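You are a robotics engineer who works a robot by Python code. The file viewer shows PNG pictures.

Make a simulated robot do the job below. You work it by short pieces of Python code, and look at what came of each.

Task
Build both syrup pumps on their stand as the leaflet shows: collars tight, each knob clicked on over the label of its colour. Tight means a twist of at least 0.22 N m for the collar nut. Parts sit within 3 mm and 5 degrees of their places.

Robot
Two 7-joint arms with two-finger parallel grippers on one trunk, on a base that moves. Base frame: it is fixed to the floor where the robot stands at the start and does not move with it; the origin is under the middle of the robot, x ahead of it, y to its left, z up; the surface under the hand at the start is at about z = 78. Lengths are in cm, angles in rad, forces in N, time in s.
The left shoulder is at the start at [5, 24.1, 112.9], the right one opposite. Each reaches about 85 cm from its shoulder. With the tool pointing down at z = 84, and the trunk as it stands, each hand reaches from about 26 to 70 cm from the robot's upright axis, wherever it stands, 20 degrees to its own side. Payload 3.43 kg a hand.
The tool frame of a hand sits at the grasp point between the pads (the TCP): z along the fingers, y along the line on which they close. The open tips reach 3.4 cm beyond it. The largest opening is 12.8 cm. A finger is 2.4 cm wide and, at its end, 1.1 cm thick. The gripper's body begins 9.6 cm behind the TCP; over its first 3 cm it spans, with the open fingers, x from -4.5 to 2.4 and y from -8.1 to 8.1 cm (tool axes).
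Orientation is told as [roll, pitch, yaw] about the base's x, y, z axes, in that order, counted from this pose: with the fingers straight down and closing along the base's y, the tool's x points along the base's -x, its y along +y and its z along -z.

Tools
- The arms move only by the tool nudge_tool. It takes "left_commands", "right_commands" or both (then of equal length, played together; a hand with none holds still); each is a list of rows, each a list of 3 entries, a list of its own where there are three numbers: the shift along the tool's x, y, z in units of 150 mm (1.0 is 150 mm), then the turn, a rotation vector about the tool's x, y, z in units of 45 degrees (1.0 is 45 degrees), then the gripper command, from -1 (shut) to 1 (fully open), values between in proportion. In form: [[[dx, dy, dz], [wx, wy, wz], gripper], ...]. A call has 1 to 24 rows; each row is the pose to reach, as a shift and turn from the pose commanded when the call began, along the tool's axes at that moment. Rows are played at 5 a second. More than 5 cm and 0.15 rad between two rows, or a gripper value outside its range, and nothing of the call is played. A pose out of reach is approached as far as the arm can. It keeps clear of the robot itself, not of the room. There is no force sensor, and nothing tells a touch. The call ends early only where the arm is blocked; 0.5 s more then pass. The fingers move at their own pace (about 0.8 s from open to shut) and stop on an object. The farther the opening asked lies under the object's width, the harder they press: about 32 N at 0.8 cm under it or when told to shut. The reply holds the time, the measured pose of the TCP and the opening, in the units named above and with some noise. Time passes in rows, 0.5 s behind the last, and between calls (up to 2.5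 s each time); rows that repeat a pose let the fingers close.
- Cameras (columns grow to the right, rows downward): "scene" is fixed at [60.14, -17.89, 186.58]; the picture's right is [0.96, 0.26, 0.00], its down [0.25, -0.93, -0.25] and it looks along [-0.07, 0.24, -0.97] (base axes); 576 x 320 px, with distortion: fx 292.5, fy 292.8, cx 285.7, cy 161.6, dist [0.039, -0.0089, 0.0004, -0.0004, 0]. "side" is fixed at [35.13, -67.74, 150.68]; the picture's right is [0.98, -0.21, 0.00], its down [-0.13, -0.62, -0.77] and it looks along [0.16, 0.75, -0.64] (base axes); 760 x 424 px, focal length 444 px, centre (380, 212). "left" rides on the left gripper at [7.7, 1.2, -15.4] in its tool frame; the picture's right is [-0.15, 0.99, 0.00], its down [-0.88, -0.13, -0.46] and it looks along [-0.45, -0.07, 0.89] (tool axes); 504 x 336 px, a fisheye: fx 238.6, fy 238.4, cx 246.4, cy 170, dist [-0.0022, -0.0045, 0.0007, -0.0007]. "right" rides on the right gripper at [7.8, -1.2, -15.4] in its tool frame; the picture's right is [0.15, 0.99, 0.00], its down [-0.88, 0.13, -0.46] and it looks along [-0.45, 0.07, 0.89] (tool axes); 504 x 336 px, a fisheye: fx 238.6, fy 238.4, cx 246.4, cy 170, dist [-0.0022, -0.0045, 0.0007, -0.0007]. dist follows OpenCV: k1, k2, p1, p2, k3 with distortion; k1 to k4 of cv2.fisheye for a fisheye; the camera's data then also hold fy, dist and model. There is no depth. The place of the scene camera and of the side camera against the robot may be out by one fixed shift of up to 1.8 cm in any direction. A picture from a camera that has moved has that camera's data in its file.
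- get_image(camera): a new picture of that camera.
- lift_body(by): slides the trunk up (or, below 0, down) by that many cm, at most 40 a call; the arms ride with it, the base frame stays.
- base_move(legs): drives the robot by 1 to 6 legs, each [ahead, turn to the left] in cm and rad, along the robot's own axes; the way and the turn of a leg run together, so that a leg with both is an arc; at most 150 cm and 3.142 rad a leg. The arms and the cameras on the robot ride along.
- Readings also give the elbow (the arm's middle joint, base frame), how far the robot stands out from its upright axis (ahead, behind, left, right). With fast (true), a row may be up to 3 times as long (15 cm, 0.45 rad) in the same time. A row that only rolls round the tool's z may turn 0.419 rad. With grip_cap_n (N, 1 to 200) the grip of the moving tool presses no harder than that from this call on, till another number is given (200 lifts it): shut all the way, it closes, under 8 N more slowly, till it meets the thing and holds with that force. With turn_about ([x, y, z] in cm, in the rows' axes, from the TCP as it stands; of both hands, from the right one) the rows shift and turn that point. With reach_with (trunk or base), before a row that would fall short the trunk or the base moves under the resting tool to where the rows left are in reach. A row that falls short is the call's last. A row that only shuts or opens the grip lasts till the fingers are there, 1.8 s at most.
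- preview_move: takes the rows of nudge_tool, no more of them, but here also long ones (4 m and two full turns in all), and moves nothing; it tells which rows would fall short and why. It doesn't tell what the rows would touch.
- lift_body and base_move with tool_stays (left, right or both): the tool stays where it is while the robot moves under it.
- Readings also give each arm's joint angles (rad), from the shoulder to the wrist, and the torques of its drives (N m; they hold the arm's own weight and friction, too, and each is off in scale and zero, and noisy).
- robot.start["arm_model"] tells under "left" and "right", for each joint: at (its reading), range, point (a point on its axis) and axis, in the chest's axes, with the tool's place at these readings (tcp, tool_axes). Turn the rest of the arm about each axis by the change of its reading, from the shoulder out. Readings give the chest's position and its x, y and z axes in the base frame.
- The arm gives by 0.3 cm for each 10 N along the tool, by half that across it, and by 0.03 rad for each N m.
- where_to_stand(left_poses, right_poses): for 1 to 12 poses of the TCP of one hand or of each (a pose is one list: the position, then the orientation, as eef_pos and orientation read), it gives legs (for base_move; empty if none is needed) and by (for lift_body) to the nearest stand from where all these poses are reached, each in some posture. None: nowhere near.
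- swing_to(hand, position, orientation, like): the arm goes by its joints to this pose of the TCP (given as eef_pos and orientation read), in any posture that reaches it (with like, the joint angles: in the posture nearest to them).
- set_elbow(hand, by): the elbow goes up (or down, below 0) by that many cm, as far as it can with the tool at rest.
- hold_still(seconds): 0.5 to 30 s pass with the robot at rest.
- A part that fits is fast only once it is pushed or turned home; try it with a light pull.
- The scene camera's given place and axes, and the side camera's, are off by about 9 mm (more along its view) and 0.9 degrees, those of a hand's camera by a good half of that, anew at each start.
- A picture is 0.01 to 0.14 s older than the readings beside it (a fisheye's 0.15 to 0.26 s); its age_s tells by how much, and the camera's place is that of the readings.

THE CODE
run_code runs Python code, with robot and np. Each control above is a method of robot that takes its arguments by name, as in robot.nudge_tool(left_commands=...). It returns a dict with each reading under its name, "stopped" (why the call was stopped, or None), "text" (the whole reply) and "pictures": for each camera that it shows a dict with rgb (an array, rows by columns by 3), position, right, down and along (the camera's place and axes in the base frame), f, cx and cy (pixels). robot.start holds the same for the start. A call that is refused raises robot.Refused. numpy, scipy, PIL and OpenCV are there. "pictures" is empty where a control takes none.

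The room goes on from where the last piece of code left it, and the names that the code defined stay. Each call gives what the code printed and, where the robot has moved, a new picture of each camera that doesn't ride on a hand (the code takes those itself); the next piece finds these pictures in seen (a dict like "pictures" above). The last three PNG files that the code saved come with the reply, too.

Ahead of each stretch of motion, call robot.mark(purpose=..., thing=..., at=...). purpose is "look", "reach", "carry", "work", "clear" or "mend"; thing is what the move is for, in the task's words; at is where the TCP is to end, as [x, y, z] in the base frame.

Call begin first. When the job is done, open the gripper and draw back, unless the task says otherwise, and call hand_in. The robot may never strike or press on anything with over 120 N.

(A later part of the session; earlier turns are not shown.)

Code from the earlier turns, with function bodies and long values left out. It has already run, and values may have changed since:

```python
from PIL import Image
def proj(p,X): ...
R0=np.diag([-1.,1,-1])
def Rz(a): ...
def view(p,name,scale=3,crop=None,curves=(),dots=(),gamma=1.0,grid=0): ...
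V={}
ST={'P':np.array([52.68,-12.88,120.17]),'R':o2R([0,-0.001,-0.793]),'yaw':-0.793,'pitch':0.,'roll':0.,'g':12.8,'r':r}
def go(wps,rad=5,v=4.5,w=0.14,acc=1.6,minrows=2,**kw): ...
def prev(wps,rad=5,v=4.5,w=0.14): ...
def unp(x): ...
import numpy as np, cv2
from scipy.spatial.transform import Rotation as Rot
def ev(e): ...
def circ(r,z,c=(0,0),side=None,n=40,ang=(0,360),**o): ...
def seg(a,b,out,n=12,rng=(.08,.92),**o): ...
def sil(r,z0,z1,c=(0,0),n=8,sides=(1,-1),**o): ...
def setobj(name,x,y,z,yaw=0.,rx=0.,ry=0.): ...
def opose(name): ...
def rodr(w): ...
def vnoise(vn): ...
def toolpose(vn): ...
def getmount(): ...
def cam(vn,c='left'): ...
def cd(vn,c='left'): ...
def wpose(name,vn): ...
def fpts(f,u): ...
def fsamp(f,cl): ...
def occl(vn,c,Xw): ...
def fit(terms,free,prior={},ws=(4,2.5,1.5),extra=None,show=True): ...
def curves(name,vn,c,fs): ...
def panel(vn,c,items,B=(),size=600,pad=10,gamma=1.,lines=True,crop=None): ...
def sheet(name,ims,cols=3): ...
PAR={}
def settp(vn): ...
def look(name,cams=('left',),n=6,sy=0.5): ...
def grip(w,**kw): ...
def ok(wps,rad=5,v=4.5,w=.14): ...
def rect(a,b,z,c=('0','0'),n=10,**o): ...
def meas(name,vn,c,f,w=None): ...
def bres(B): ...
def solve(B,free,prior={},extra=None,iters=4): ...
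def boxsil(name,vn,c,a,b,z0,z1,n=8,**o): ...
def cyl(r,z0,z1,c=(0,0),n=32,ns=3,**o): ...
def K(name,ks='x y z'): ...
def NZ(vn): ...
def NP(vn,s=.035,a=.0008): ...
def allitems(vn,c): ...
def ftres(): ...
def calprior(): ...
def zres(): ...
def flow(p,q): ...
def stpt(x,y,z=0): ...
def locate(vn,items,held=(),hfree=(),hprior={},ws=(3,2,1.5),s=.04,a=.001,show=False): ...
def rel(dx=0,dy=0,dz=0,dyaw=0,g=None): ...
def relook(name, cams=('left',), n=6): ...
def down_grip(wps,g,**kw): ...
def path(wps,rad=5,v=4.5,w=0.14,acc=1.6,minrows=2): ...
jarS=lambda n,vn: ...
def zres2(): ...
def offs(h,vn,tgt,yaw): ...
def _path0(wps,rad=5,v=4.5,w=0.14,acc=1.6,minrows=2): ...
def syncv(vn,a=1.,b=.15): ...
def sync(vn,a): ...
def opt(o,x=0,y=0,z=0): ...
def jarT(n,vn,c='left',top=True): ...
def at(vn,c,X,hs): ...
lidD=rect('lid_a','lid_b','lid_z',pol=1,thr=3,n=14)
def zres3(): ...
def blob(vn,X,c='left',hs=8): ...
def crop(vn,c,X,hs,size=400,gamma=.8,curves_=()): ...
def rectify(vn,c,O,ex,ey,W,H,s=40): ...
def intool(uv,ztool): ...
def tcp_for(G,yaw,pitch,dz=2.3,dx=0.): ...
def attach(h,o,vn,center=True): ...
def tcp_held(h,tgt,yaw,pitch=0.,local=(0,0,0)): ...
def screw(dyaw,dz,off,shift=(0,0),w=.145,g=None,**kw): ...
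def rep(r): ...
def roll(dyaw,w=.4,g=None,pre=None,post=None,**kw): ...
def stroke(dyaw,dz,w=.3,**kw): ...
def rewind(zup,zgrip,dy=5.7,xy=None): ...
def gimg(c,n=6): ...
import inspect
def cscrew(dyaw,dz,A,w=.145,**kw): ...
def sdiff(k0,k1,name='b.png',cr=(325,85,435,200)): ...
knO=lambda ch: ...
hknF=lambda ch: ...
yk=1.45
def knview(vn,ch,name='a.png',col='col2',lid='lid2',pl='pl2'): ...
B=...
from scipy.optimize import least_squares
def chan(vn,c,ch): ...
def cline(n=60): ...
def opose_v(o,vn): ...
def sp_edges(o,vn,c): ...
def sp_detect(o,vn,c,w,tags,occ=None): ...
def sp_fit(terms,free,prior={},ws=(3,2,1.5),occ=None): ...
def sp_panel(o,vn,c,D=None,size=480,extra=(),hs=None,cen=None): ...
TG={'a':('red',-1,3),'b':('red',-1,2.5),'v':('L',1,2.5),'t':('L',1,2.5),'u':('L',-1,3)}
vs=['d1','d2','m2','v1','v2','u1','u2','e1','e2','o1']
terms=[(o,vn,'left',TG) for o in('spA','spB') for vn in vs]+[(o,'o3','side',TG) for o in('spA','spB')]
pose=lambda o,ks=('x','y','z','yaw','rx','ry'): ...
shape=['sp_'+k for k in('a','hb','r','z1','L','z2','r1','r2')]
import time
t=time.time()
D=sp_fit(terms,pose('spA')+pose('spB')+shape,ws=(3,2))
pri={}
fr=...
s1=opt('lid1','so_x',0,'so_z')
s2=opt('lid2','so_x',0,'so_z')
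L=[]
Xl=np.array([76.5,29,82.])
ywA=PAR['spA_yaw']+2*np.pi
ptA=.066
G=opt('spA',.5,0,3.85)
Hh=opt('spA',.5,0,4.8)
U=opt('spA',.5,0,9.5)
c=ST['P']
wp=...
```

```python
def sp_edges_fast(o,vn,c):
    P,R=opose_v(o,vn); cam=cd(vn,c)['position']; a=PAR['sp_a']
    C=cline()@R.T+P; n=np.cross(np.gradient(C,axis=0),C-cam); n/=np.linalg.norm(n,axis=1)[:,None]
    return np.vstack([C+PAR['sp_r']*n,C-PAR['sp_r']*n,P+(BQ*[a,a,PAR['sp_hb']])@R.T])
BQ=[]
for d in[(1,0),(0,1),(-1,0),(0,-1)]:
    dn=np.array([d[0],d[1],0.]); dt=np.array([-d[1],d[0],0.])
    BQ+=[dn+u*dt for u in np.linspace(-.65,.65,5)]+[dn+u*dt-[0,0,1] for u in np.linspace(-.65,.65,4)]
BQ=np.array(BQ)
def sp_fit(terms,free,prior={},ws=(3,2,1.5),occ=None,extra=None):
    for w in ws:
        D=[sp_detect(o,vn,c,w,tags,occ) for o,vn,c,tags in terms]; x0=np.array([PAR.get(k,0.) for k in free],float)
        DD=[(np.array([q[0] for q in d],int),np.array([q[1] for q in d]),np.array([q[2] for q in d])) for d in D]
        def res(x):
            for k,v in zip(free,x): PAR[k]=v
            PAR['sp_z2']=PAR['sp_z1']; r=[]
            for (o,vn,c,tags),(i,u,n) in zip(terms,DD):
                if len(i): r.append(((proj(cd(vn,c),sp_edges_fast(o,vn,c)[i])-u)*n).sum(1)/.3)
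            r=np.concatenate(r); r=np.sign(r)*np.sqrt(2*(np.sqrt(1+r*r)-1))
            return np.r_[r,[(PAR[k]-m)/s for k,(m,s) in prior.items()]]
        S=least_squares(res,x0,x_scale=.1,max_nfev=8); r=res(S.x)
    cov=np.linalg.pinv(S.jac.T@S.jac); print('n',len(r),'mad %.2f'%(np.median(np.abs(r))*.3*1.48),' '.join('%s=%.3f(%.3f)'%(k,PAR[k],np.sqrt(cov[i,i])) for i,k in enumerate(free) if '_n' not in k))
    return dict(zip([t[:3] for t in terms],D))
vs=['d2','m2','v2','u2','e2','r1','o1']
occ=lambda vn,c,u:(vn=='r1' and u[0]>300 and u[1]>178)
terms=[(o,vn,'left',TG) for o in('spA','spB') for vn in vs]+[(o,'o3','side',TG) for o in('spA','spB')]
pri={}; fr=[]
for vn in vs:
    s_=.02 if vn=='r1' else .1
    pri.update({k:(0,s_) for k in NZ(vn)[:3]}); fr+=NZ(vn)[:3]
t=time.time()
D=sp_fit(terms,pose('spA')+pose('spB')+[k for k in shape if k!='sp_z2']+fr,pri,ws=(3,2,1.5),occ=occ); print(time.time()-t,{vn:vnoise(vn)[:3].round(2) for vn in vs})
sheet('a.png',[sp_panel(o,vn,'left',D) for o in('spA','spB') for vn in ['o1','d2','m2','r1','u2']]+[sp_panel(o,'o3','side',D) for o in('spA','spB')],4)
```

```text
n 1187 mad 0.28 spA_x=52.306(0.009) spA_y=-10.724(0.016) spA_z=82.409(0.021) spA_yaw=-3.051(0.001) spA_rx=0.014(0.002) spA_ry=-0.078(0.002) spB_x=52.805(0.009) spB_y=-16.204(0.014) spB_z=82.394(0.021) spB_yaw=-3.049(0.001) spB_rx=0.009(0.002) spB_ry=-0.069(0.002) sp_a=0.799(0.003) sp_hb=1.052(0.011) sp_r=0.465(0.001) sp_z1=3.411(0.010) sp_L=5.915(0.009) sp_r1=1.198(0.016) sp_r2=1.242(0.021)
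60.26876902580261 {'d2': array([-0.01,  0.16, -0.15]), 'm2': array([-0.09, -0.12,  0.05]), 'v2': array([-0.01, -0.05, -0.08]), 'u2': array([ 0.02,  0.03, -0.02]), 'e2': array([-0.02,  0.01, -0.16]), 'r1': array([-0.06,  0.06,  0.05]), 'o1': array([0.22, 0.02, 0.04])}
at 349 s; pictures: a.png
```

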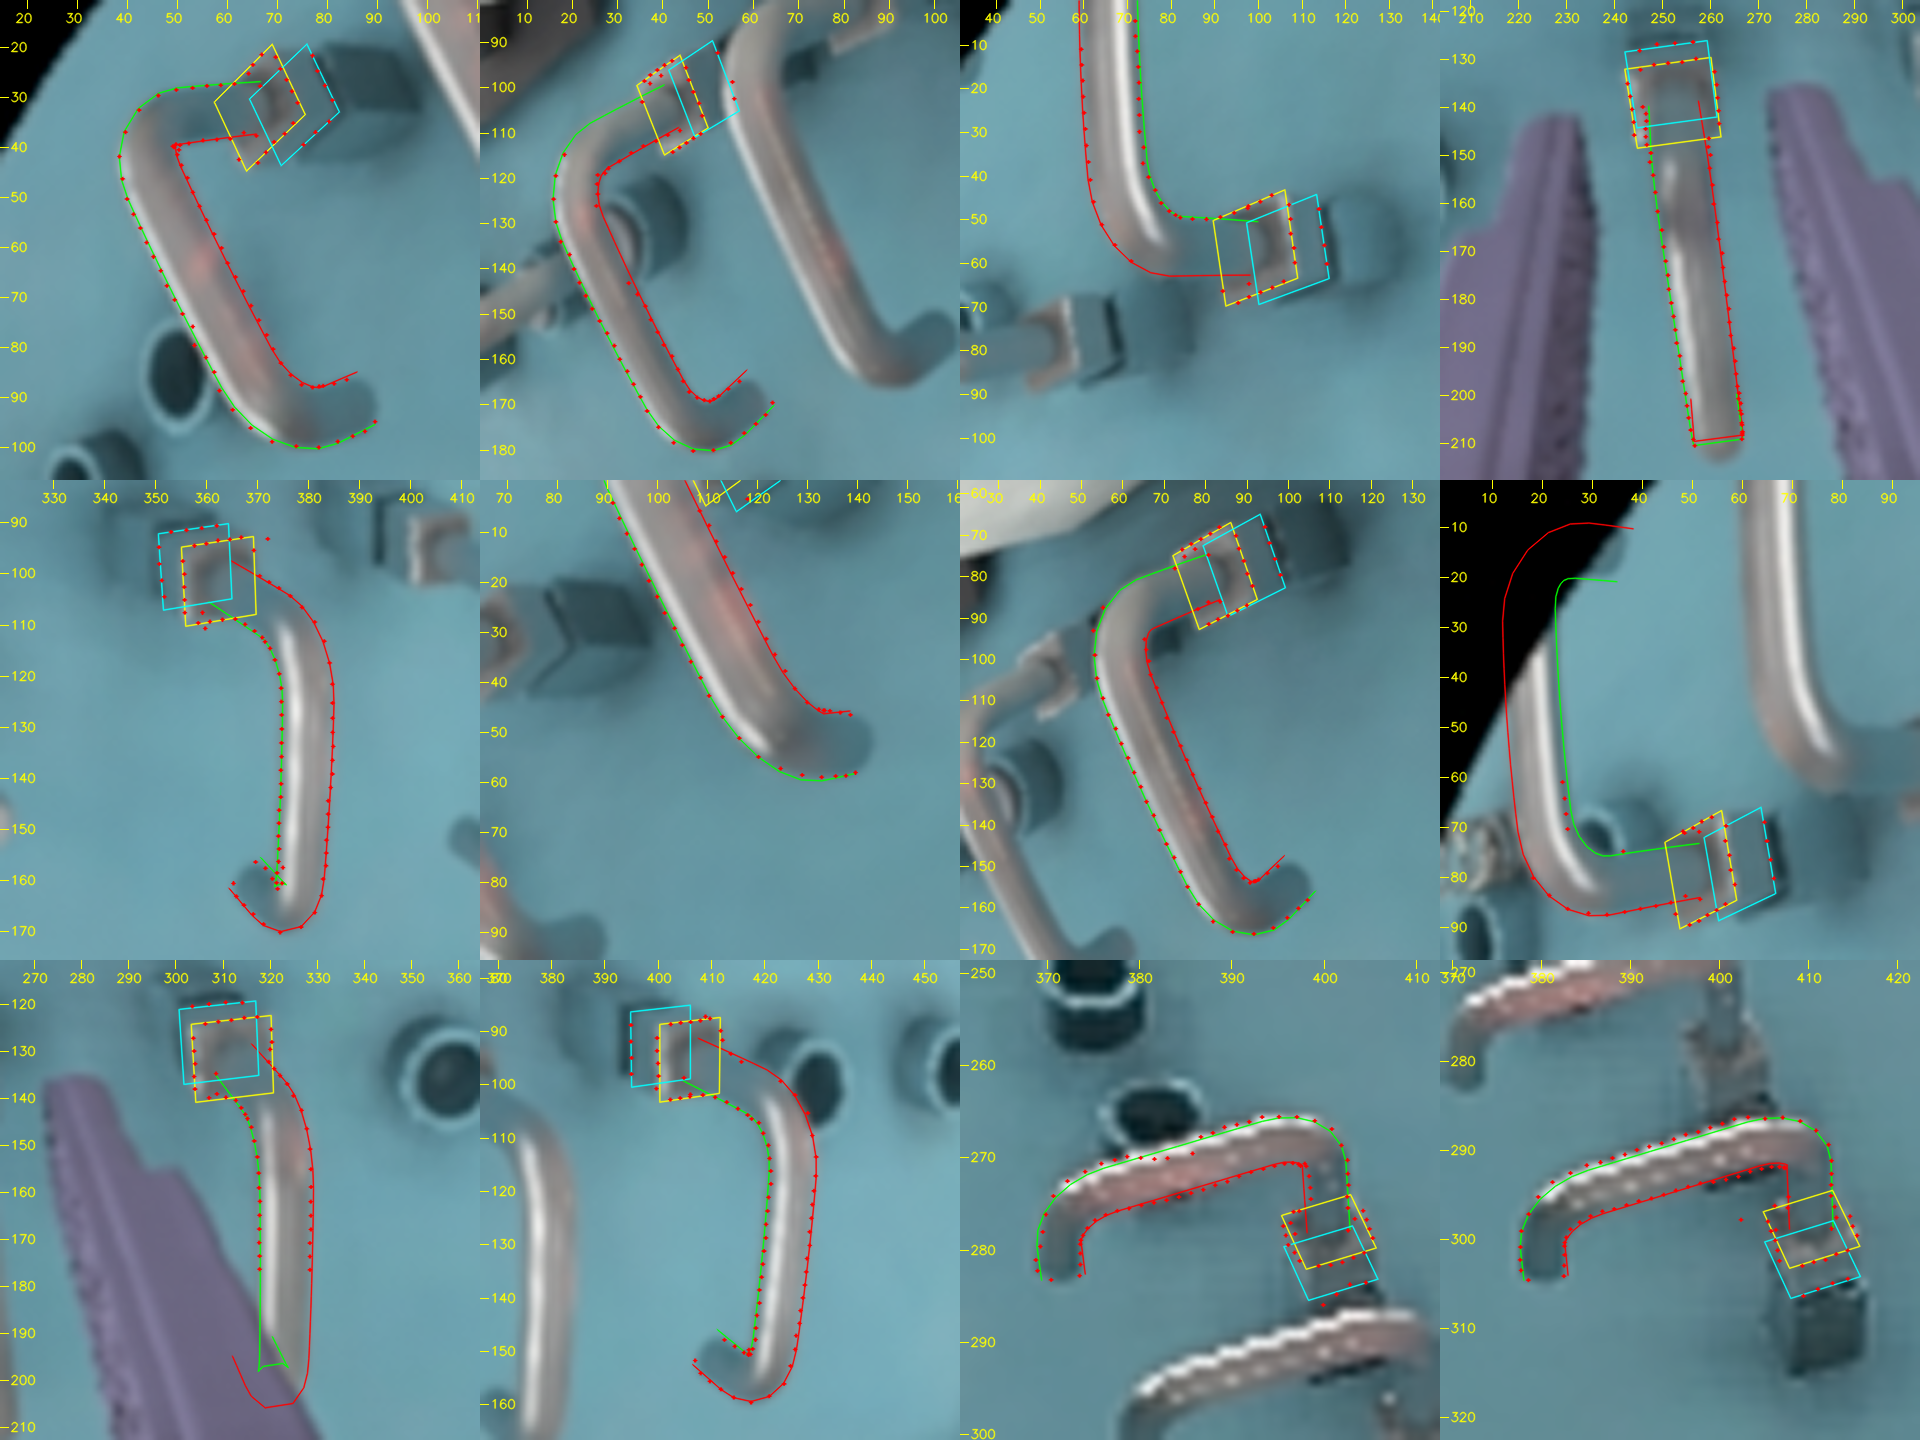

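```python
ptA=.074; ywA=PAR['spA_yaw']+2*np.pi
G=opt('spA',.5,0,3.85)+(ST['P']-toolpose('r1')[0])*.7; print(G)
r=down_grip([[G[0],G[1],G[2],ywA,ptA,3.2]],0,v=.8,grip_cap_n=200)
look('r2',('left','side'))
def attach_full(h,o,vn):
    P,R=opose(o); Pt,Rt=toolpose(vn); Rh=Rt@R0; p=Rh.T@(P-Pt); Rr=Rh.T@R
    z=Rr[:,2]; ax=np.cross([0,0,1],z); w=ax/max(1e-9,np.linalg.norm(ax))*np.arccos(np.clip(z[2],-1,1)); Ry_=rodr(w).T@Rr
    setobj(h,*p,np.arctan2(Ry_[1,0],Ry_[0,0]),w[0],w[1]); print({k:round(float(PAR[k]),3) for k in pose(h)})
attach_full('hsp','spA','r2')
sheet('a.png',[sp_panel('hsp','r2','left',size=700),sp_panel('hsp','r2','side',size=700)],2)
```

```text
[ 51.577 -10.874  86.211]
rows 5 cmd [ 51.577 -10.874  86.211   3.232   0.074   0.      0.   ] dev [ 0.03  0.1  -0.  ] [-0.003  0.001 -0.004]
t 350.4 stopped None pos [51.61, -10.77, 86.21] ori [0.003, 0.073, -3.055] grip 0.9 
 q [1.138, 1.0, -1.408, 1.861, -1.925, 1.45, 1.749] tq [11.68, 3.59, 6.27, 2.59, -0.11, 0.01, -0.1] elb [50.49, 18.77, 114.43] chest [0.01, 0.06, 121.73] base [0.15, 0.01, -0.796]
r2 pose [ 51.57 -10.78  86.29] [ 0.004  0.073 -3.055] dev [-0.01  0.1   0.08] [-0.004  0.001 -0.004]
{'hsp_x': -0.456, 'hsp_y': -0.002, 'hsp_z': -3.925, 'hsp_yaw': 0.004, 'hsp_rx': -0.011, 'hsp_ry': 0.006}
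at 350 s; pictures: scene, side, a.png
```

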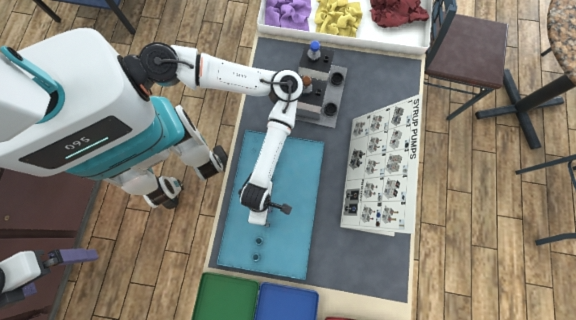

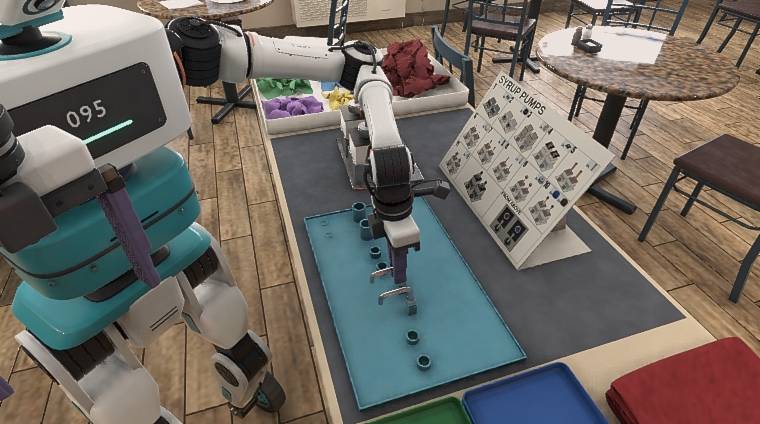

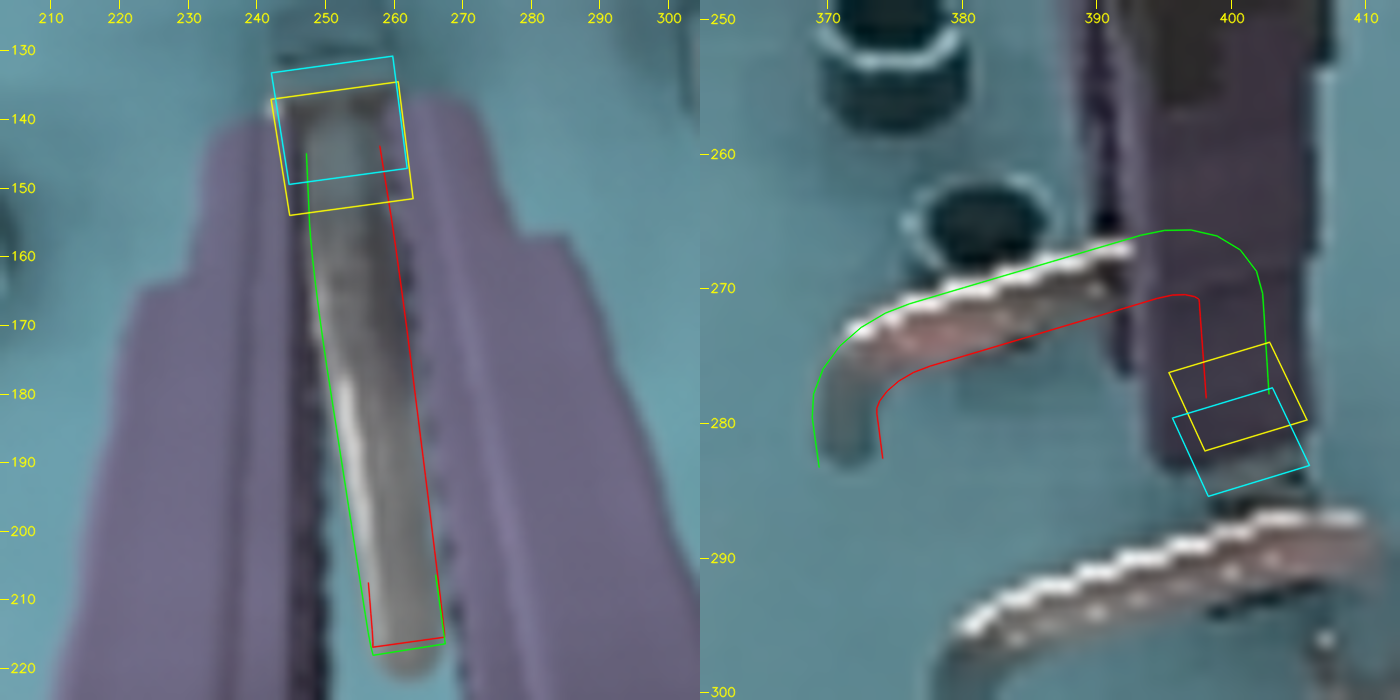

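```python
PAR['hsp_rx']=0.; PAR['hsp_y']=.01
ys=PAR['lid2_yaw']-np.pi; s2=opt('lid2','so_x',0,'so_z')
H=tcp_held('hsp',s2+[0,0,1.05+3.5],ys); c=ST['P']; up=-ST['R'][:,2]; print(H,up)
wp=[list(c+up*2.2*1)+[ywA,ptA],list(c+up*4.6)+[ywA,ptA],[51.8,-8,94.5,3.0,.06],[57,15,101.3,1.2,.02],[H[0]-.3,H[1]-2.5,H[2]+.8,ys+.15,0],[H[0],H[1],H[2],ys,0]]
if ok(wp,1.5):
    print(path(wp,1.5).round(2))
    robot.mark(purpose='carry',thing='spout for the near pump',at=[H[0],H[1],H[2]-3.5])
    r=go(wp,1.5)
    look('r3',('left','side'),sy=0)
    view(V['r3']['left'],'c.png',scale=2.5,gamma=.8)
    sheet('a.png',[crop('r3','left',s2+[0,0,2],30,800),crop('r3','side',s2+[1,0,3],22,800)],2)
```

```text
[ 59.513  32.389 100.565] [-0.074 -0.006  0.997]
28 rows: every row is in reach
[[ 51.45 -10.83  87.91   3.23   0.07   0.     0.  ]
 [ 51.32 -10.48  91.16   3.2    0.07   0.     0.  ]
 [ 51.64  -8.83  93.43   3.07   0.06   0.     0.  ]
 [ 52.    -7.14  94.72   2.93   0.06   0.     0.  ]
 [ 52.38  -5.42  95.26   2.8    0.06   0.     0.  ]
 [ 52.77  -3.7   95.77   2.66   0.05   0.     0.  ]
 [ 53.16  -1.98  96.28   2.53   0.05   0.     0.  ]
 [ 53.55  -0.26  96.79   2.39   0.05   0.     0.  ]
 [ 53.94   1.46  97.3    2.26   0.04   0.     0.  ]
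 [ 54.33   3.18  97.81   2.12   0.04   0.     0.  ]
 [ 54.72   4.9   98.31   1.99   0.04   0.     0.  ]
 [ 55.11   6.62  98.82   1.86   0.03   0.     0.  ]
 [ 55.5    8.34  99.33   1.72   0.03   0.     0.  ]
 [ 55.88  10.06  99.84   1.59   0.03   0.     0.  ]
 [ 56.27  11.78 100.35   1.45   0.03   0.     0.  ]
 [ 56.66  13.51 100.86   1.32   0.02   0.     0.  ]
 [ 57.02  15.28 101.23   1.18   0.02   0.     0.  ]
 [ 57.32  17.17 101.31   1.05   0.02   0.     0.  ]
 [ 57.61  19.09 101.32   0.91   0.01   0.     0.  ]
 [ 57.89  21.   101.33   0.78   0.01   0.     0.  ]
 [ 58.18  22.92 101.33   0.64   0.01   0.     0.  ]
 [ 58.46  24.84 101.34   0.51   0.01   0.     0.  ]
 [ 58.75  26.75 101.35   0.37   0.     0.     0.  ]
 [ 59.03  28.67 101.36   0.24   0.     0.     0.  ]
 [ 59.29  30.53 101.12   0.12   0.     0.     0.  ]
 [ 59.43  31.69 100.79   0.05   0.     0.     0.  ]
 [ 59.49  32.24 100.61   0.01   0.     0.     0.  ]
 [ 59.51  32.39 100.56   0.     0.     0.     0.  ]]
rows 14 cmd [55.884 10.065 99.841  1.586  0.029  0.     0.   ] dev [ 0.04 -0.19  0.04] [0.008 0.001 0.004]
t 353.8 stopped None pos [55.92, 9.87, 99.88] ori [0.001, 0.021, 1.59] grip 0.89 
 q [1.237, 1.721, -1.216, 2.039, -1.506, 1.55, -0.431] tq [4.63, 5.1, 6.5, 0.77, 0.06, -0.15, -0.12] elb [41.01, 36.85, 123.68] chest [0.03, 0.04, 121.73] base [0.15, 0.01, -0.796]
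rows 14 cmd [ 59.513  32.389 100.565   0.004   0.      0.      0.   ] dev [-0.01 -0.03  0.08] [0.001 0.    0.006]
t 357.1 stopped None pos [59.5, 32.36, 100.64] ori [0.001, 0.0, 0.01] grip 0.89 
 q [1.381, 2.093, -1.428, 1.7, -1.482, 1.538, -2.724] tq [-0.07, 2.86, 6.86, 0.46, -0.04, 0.1, -0.04] elb [31.34, 42.45, 125.09] chest [-0.05, 0.05, 122.21] base [0.15, 0.01, -0.796]
r3 pose [ 59.48  32.39 100.58] [ 0.002 -0.     0.011] dev [-0.03 -0.    0.01] [ 0.002 -0.     0.006]
at 357 s; pictures: scene, side, c.png, a.png
```

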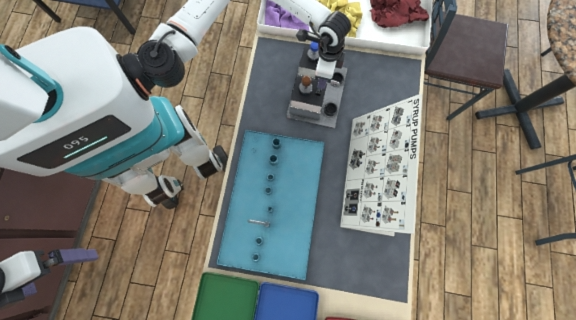

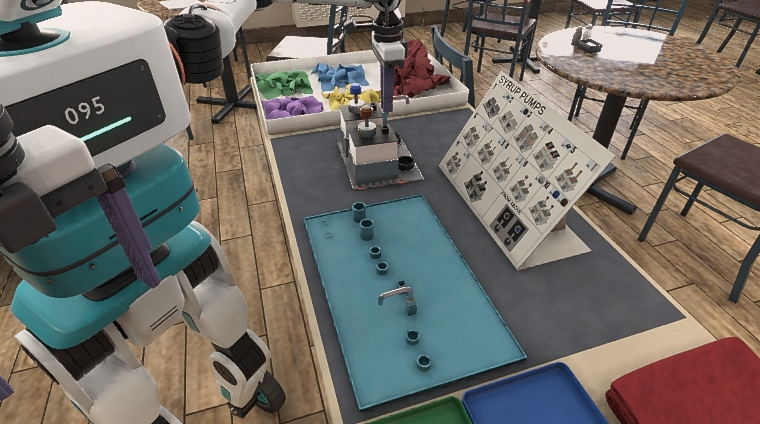

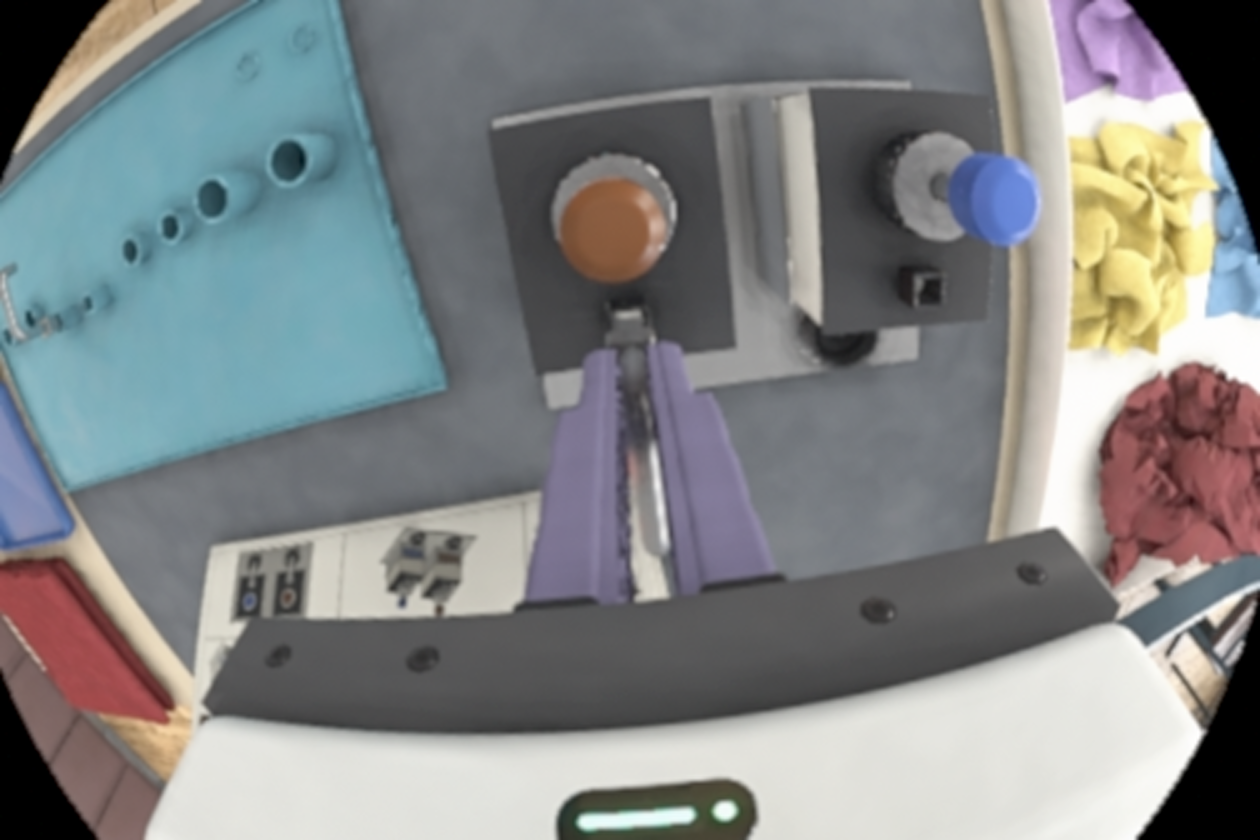

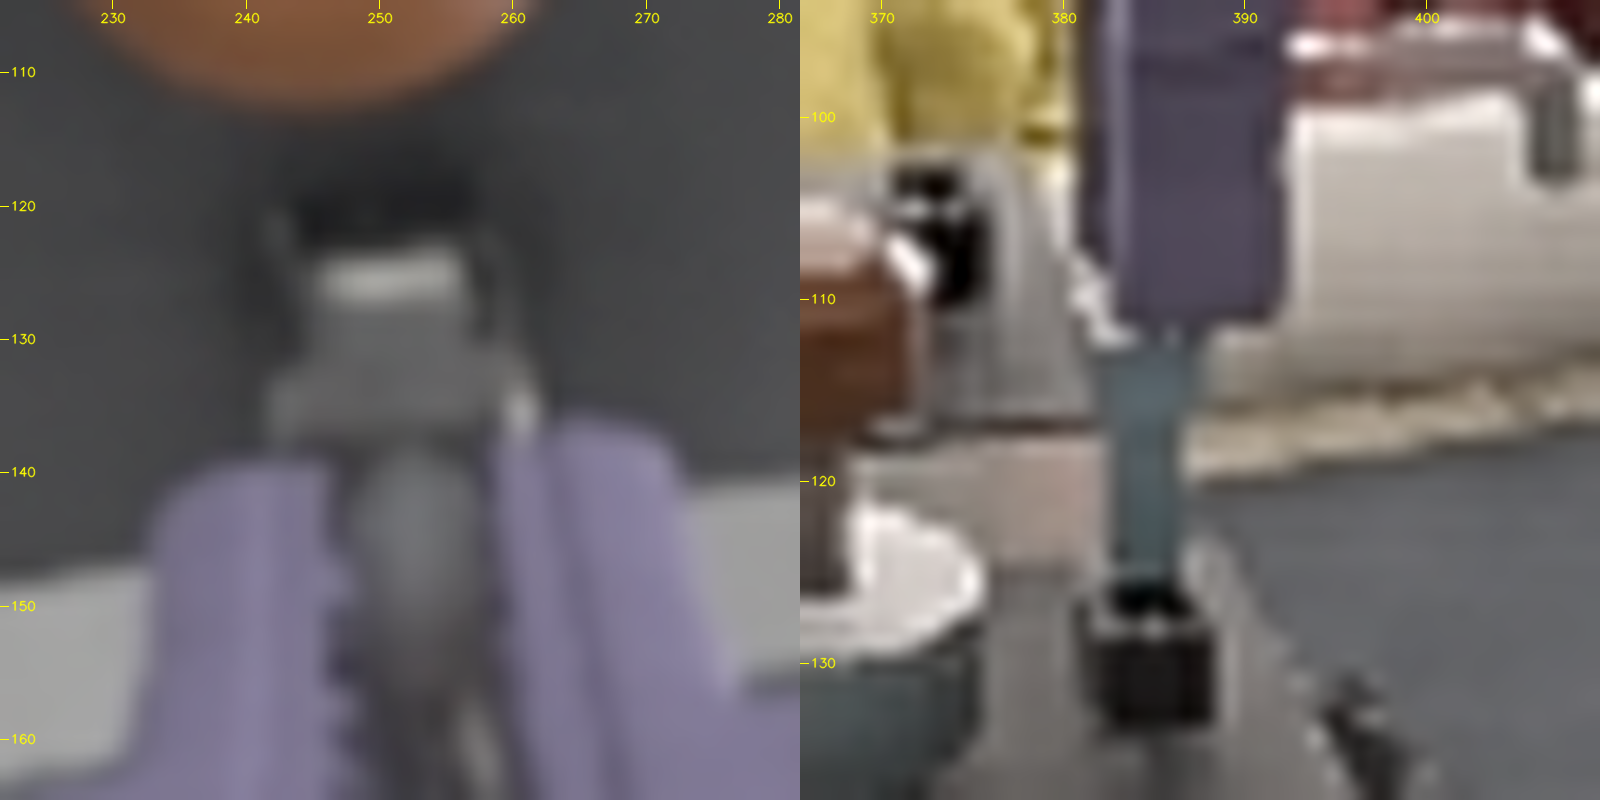

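```python
look('r3',('left','side'),n=10,sy=0)
B=locate('r3',[('lid2',lidD),('lid1',lidD)],s=.08,a=.003)
PAR['pg_a']=.53; PAR['pg_l']=2.85
def boxc(p,P,R,h,z0,z1=None):
    q=lambda z:P+np.array([(h,h,z),(-h,h,z),(-h,-h,z),(h,-h,z),(h,h,z)])@R.T
    out=[proj(p,q(z0))]
    if z1 is not None: out+=[proj(p,np.array([q(z0)[i],q(z1)[i]])) for i in range(4)]
    return out
def pegview(vn,lid,name='a.png',hs=24,hs2=18):
    ims=[]
    for c,h in(('left',hs),('side',hs2)):
        p=cd(vn,c); P,R=wpose('hsp',vn); Pl,Rl=opose(lid); S=opt(lid,'so_x',0,'so_z')
        cur=boxc(p,S,Rl,PAR['so_ai'],0)+boxc(p,S,Rl,.86,0)+boxc(p,P,R,PAR['sp_a'],0)+boxc(p,P,R,PAR['sp_a'],-PAR['sp_hb'])+boxc(p,P,R,PAR['pg_a'],-PAR['sp_hb']-PAR['pg_l'],-PAR['sp_hb'])
        X=(S+P)/2
        ims+=[crop(vn,c,X,h,640,.7,cur),crop(vn,c,X,h,640,.6)]
    sheet(name,ims,2)
    print('peg tip',(P+R@[0,0,-PAR['sp_hb']-PAR['pg_l']]-S).round(3),'block',(P-S).round(3),'rot',Rot.from_matrix(R@(Rl@Rz(np.pi)).T).as_rotvec().round(4))
pegview('r3','lid2')
Image.fromarray(panel('r3','left',[('lid2',lidD),('lid1',lidD)],B,size=1000,pad=10)).save('b.png')
sheet('c.png',[sp_panel('hsp','r3','left',size=700),sp_panel('hsp','r3','side',size=700)],2)
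```

```text
r3 pose [ 59.48  32.39 100.58] [ 0.002 -0.     0.011] dev [-0.03 -0.    0.01] [ 0.002 -0.     0.006]
Traceback (most recent call last):
  File "code139", line 2, in <module>
    B=locate('r3',[('lid2',lidD),('lid1',lidD)],s=.08,a=.003)
  File "code20", line 5, in locate
    B=fit([(n,vn,'left',f) for n,f in list(items)+list(held)],NZ(vn)+list(hfree),{**NP(vn,s,a),**hprior},ws=ws,show=show)
KeyError: 'g'
at 357 s; pictures: none, as the robot has not moved
```

```python
import types, dis, linecache
def names(co):
    s=set(co.co_names)
    for c in co.co_consts:
        if isinstance(c,types.CodeType): s|=names(c)
    return s
for k,f in list(globals().items()):
    if isinstance(f,types.FunctionType) and f.__code__.co_filename.startswith('code'):
        n=names(f.__code__)
        hit=n&{'CH','chan','pose','shape','occ','terms','cline','time','D','G','L','H','U','X','T','A','B','old','vs','fr','pri','up','boxc','TG','BQ'}
        if hit and not k.startswith('sp_'): print(k,f.__code__.co_filename,hit)
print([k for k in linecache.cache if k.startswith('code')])
```

```text
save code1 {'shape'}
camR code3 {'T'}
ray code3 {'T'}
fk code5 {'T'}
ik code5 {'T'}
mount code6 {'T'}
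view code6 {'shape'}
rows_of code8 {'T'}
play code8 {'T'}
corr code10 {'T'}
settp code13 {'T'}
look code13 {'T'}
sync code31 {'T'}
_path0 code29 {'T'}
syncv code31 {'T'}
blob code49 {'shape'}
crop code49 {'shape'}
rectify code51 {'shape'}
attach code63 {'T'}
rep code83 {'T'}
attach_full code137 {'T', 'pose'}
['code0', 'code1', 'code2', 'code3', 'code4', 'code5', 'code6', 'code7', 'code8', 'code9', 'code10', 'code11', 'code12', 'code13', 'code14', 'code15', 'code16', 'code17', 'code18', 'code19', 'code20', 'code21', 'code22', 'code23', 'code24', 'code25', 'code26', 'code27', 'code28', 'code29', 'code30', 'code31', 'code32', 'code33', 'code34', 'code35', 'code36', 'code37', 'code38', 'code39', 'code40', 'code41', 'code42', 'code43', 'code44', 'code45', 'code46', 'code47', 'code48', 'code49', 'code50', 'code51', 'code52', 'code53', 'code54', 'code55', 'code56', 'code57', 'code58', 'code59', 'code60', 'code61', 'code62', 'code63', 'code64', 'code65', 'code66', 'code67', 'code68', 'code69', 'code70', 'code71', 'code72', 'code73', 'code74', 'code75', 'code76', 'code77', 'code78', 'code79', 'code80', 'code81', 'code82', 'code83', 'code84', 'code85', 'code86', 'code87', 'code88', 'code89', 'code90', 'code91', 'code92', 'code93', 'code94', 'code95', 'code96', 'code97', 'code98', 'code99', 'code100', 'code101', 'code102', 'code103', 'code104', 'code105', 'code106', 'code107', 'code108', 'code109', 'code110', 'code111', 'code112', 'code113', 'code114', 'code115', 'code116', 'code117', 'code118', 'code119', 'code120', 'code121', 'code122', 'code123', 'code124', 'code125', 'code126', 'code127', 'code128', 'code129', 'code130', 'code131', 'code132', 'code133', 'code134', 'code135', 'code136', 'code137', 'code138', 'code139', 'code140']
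at 357 s; pictures: none, as the robot has not moved
```

```python
import re
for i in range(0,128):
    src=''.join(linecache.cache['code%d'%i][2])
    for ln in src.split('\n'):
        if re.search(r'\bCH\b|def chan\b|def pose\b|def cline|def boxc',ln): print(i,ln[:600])
print(fit.__code__.co_filename, sorted(names(fit.__code__)), fit.__globals__ is globals())
```

```text
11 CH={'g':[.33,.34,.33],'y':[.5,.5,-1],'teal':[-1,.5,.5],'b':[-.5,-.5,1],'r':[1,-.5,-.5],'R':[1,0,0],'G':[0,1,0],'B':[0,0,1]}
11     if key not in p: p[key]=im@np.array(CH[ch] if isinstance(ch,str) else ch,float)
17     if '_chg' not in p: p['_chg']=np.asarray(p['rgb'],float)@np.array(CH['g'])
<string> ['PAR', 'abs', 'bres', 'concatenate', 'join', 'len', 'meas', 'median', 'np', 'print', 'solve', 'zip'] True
at 357 s; pictures: none, as the robot has not moved
```

```python
CH={'g':[.33,.34,.33],'y':[.5,.5,-1],'teal':[-1,.5,.5],'b':[-.5,-.5,1],'r':[1,-.5,-.5],'R':[1,0,0],'G':[0,1,0],'B':[0,0,1]}
SPC={}
src=inspect.getsource(sp_detect).replace("CH.setdefault((vn,c,ch),gaussian_filter(chan(vn,c,ch),.5))","SPC.setdefault((vn,c,ch),gaussian_filter(chan(vn,c,ch),.5))"); exec(src)
B=locate('r3',[('lid2',lidD),('lid1',lidD)],s=.08,a=.003)
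PAR['pg_a']=.53; PAR['pg_l']=2.85
def boxc(p,P,R,h,z0,z1=None):
    q=lambda z:P+np.array([(h,h,z),(-h,h,z),(-h,-h,z),(h,-h,z),(h,h,z)])@R.T
    out=[proj(p,q(z0))]
    if z1 is not None: out+=[proj(p,np.array([q(z0)[i],q(z1)[i]])) for i in range(4)]
    return out
def pegview(vn,lid,name='a.png',hs=24,hs2=18):
    ims=[]
    for c,h in(('left',hs),('side',hs2)):
        p=cd(vn,c); P,R=wpose('hsp',vn); Pl,Rl=opose(lid); S=opt(lid,'so_x',0,'so_z')
        cur=boxc(p,S,Rl,PAR['so_ai'],0)+boxc(p,S,Rl,.86,0)+boxc(p,P,R,PAR['sp_a'],0)+boxc(p,P,R,PAR['sp_a'],-PAR['sp_hb'])+boxc(p,P,R,PAR['pg_a'],-PAR['sp_hb']-PAR['pg_l'],-PAR['sp_hb'])
        X=(S+P)/2
        ims+=[crop(vn,c,X,h,640,.7,cur),crop(vn,c,X,h,640,.6)]
    sheet(name,ims,2)
    print('peg tip',(P+R@[0,0,-PAR['sp_hb']-PAR['pg_l']]-S).round(3),'block',(P-S).round(3),'rot',Rot.from_matrix(R@(Rl@Rz(np.pi)).T).as_rotvec().round(4))
pegview('r3','lid2')
Image.fromarray(panel('r3','left',[('lid2',lidD),('lid1',lidD)],B,size=1000,pad=10)).save('b.png')
sheet('c.png',[sp_panel('hsp','r3','left',size=700),sp_panel('hsp','r3','side',size=700)],2)
```

```text
locate r3 n 96 mad 0.24 noise [-0.062  0.033 -0.041  0.002  0.001 -0.002] {}
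peg tip [-0.122  0.051  0.618] block [-0.095  0.04   4.52 ] rot [0.003 0.007 0.009]
at 357 s; pictures: a.png, b.png, c.png
```

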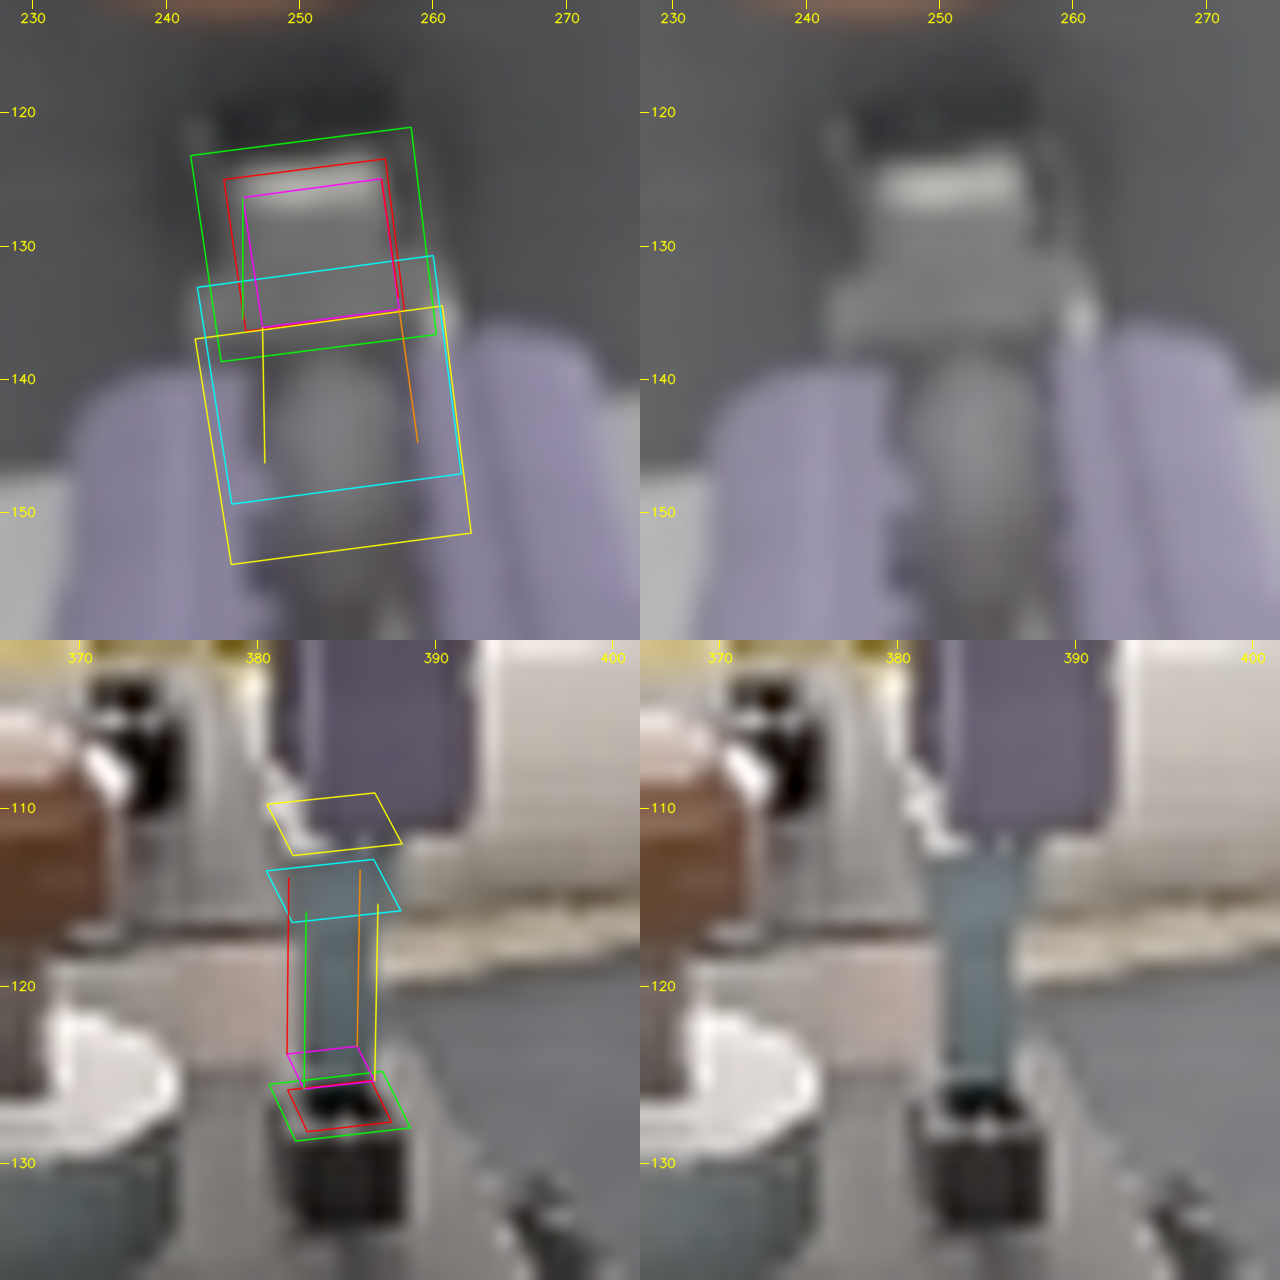

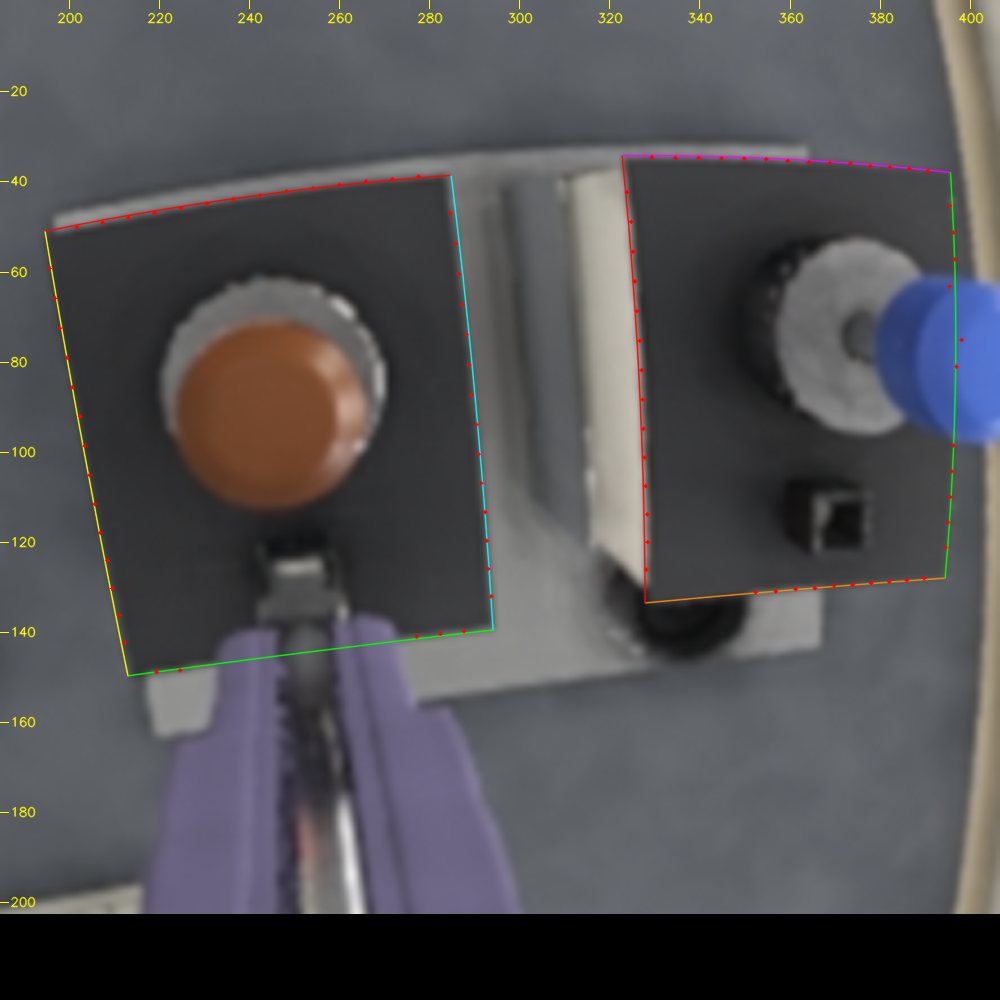

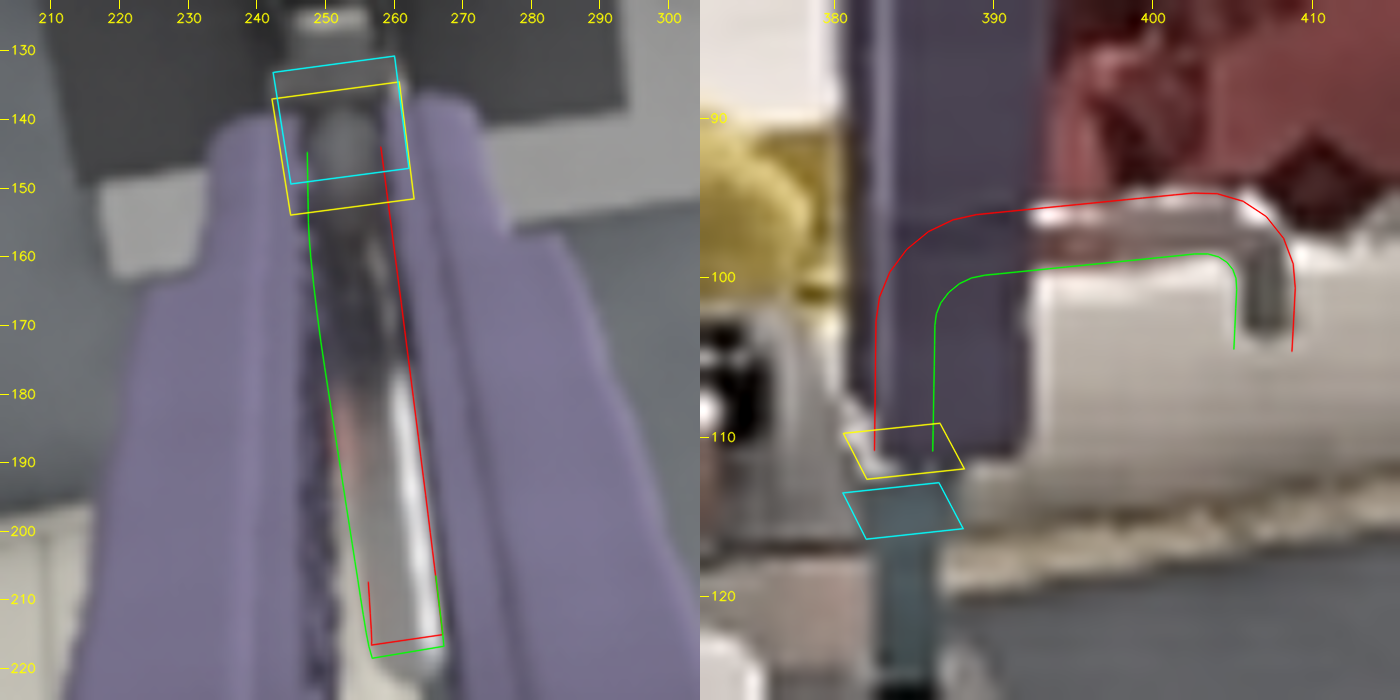

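```python
r=go([rel(.04,-.04,-.4,-.005),rel(.04,-.04,-1.15,-.005)],rad=.2,v=.5)
look('r4',('left','side'),sy=0)
B=locate('r4',[('lid2',lidD),('lid1',lidD)],s=.08,a=.003)
pegview('r4','lid2')
```

```text
rows 6 cmd [59.553 32.349 99.415 -0.001  0.     0.     0.   ] dev [-0.1   0.15  0.1 ] [ 0.004 -0.    -0.   ]
t 358.5 stopped None pos [59.45, 32.5, 99.51] ori [0.004, 0.0, -0.001] grip 0.89 
 q [1.375, 2.089, -1.459, 1.703, -1.485, 1.501, -2.73] tq [-0.04, 3.55, 6.25, 0.5, 0.09, -0.01, -0.12] elb [31.48, 42.15, 125.08] chest [-0.05, 0.05, 122.21] base [0.15, 0.01, -0.796]
r4 pose [59.48 32.38 99.43] [ 0.004 -0.     0.001] dev [-0.08  0.03  0.01] [ 0.004 -0.     0.001]
locate r4 n 90 mad 0.27 noise [ 0.008 -0.028 -0.015 -0.    -0.     0.001] {}
peg tip [-0.049 -0.009 -0.503] block [-0.026 -0.023  3.398] rot [0.004 0.006 0.   ]
at 359 s; pictures: scene, side, a.png
```

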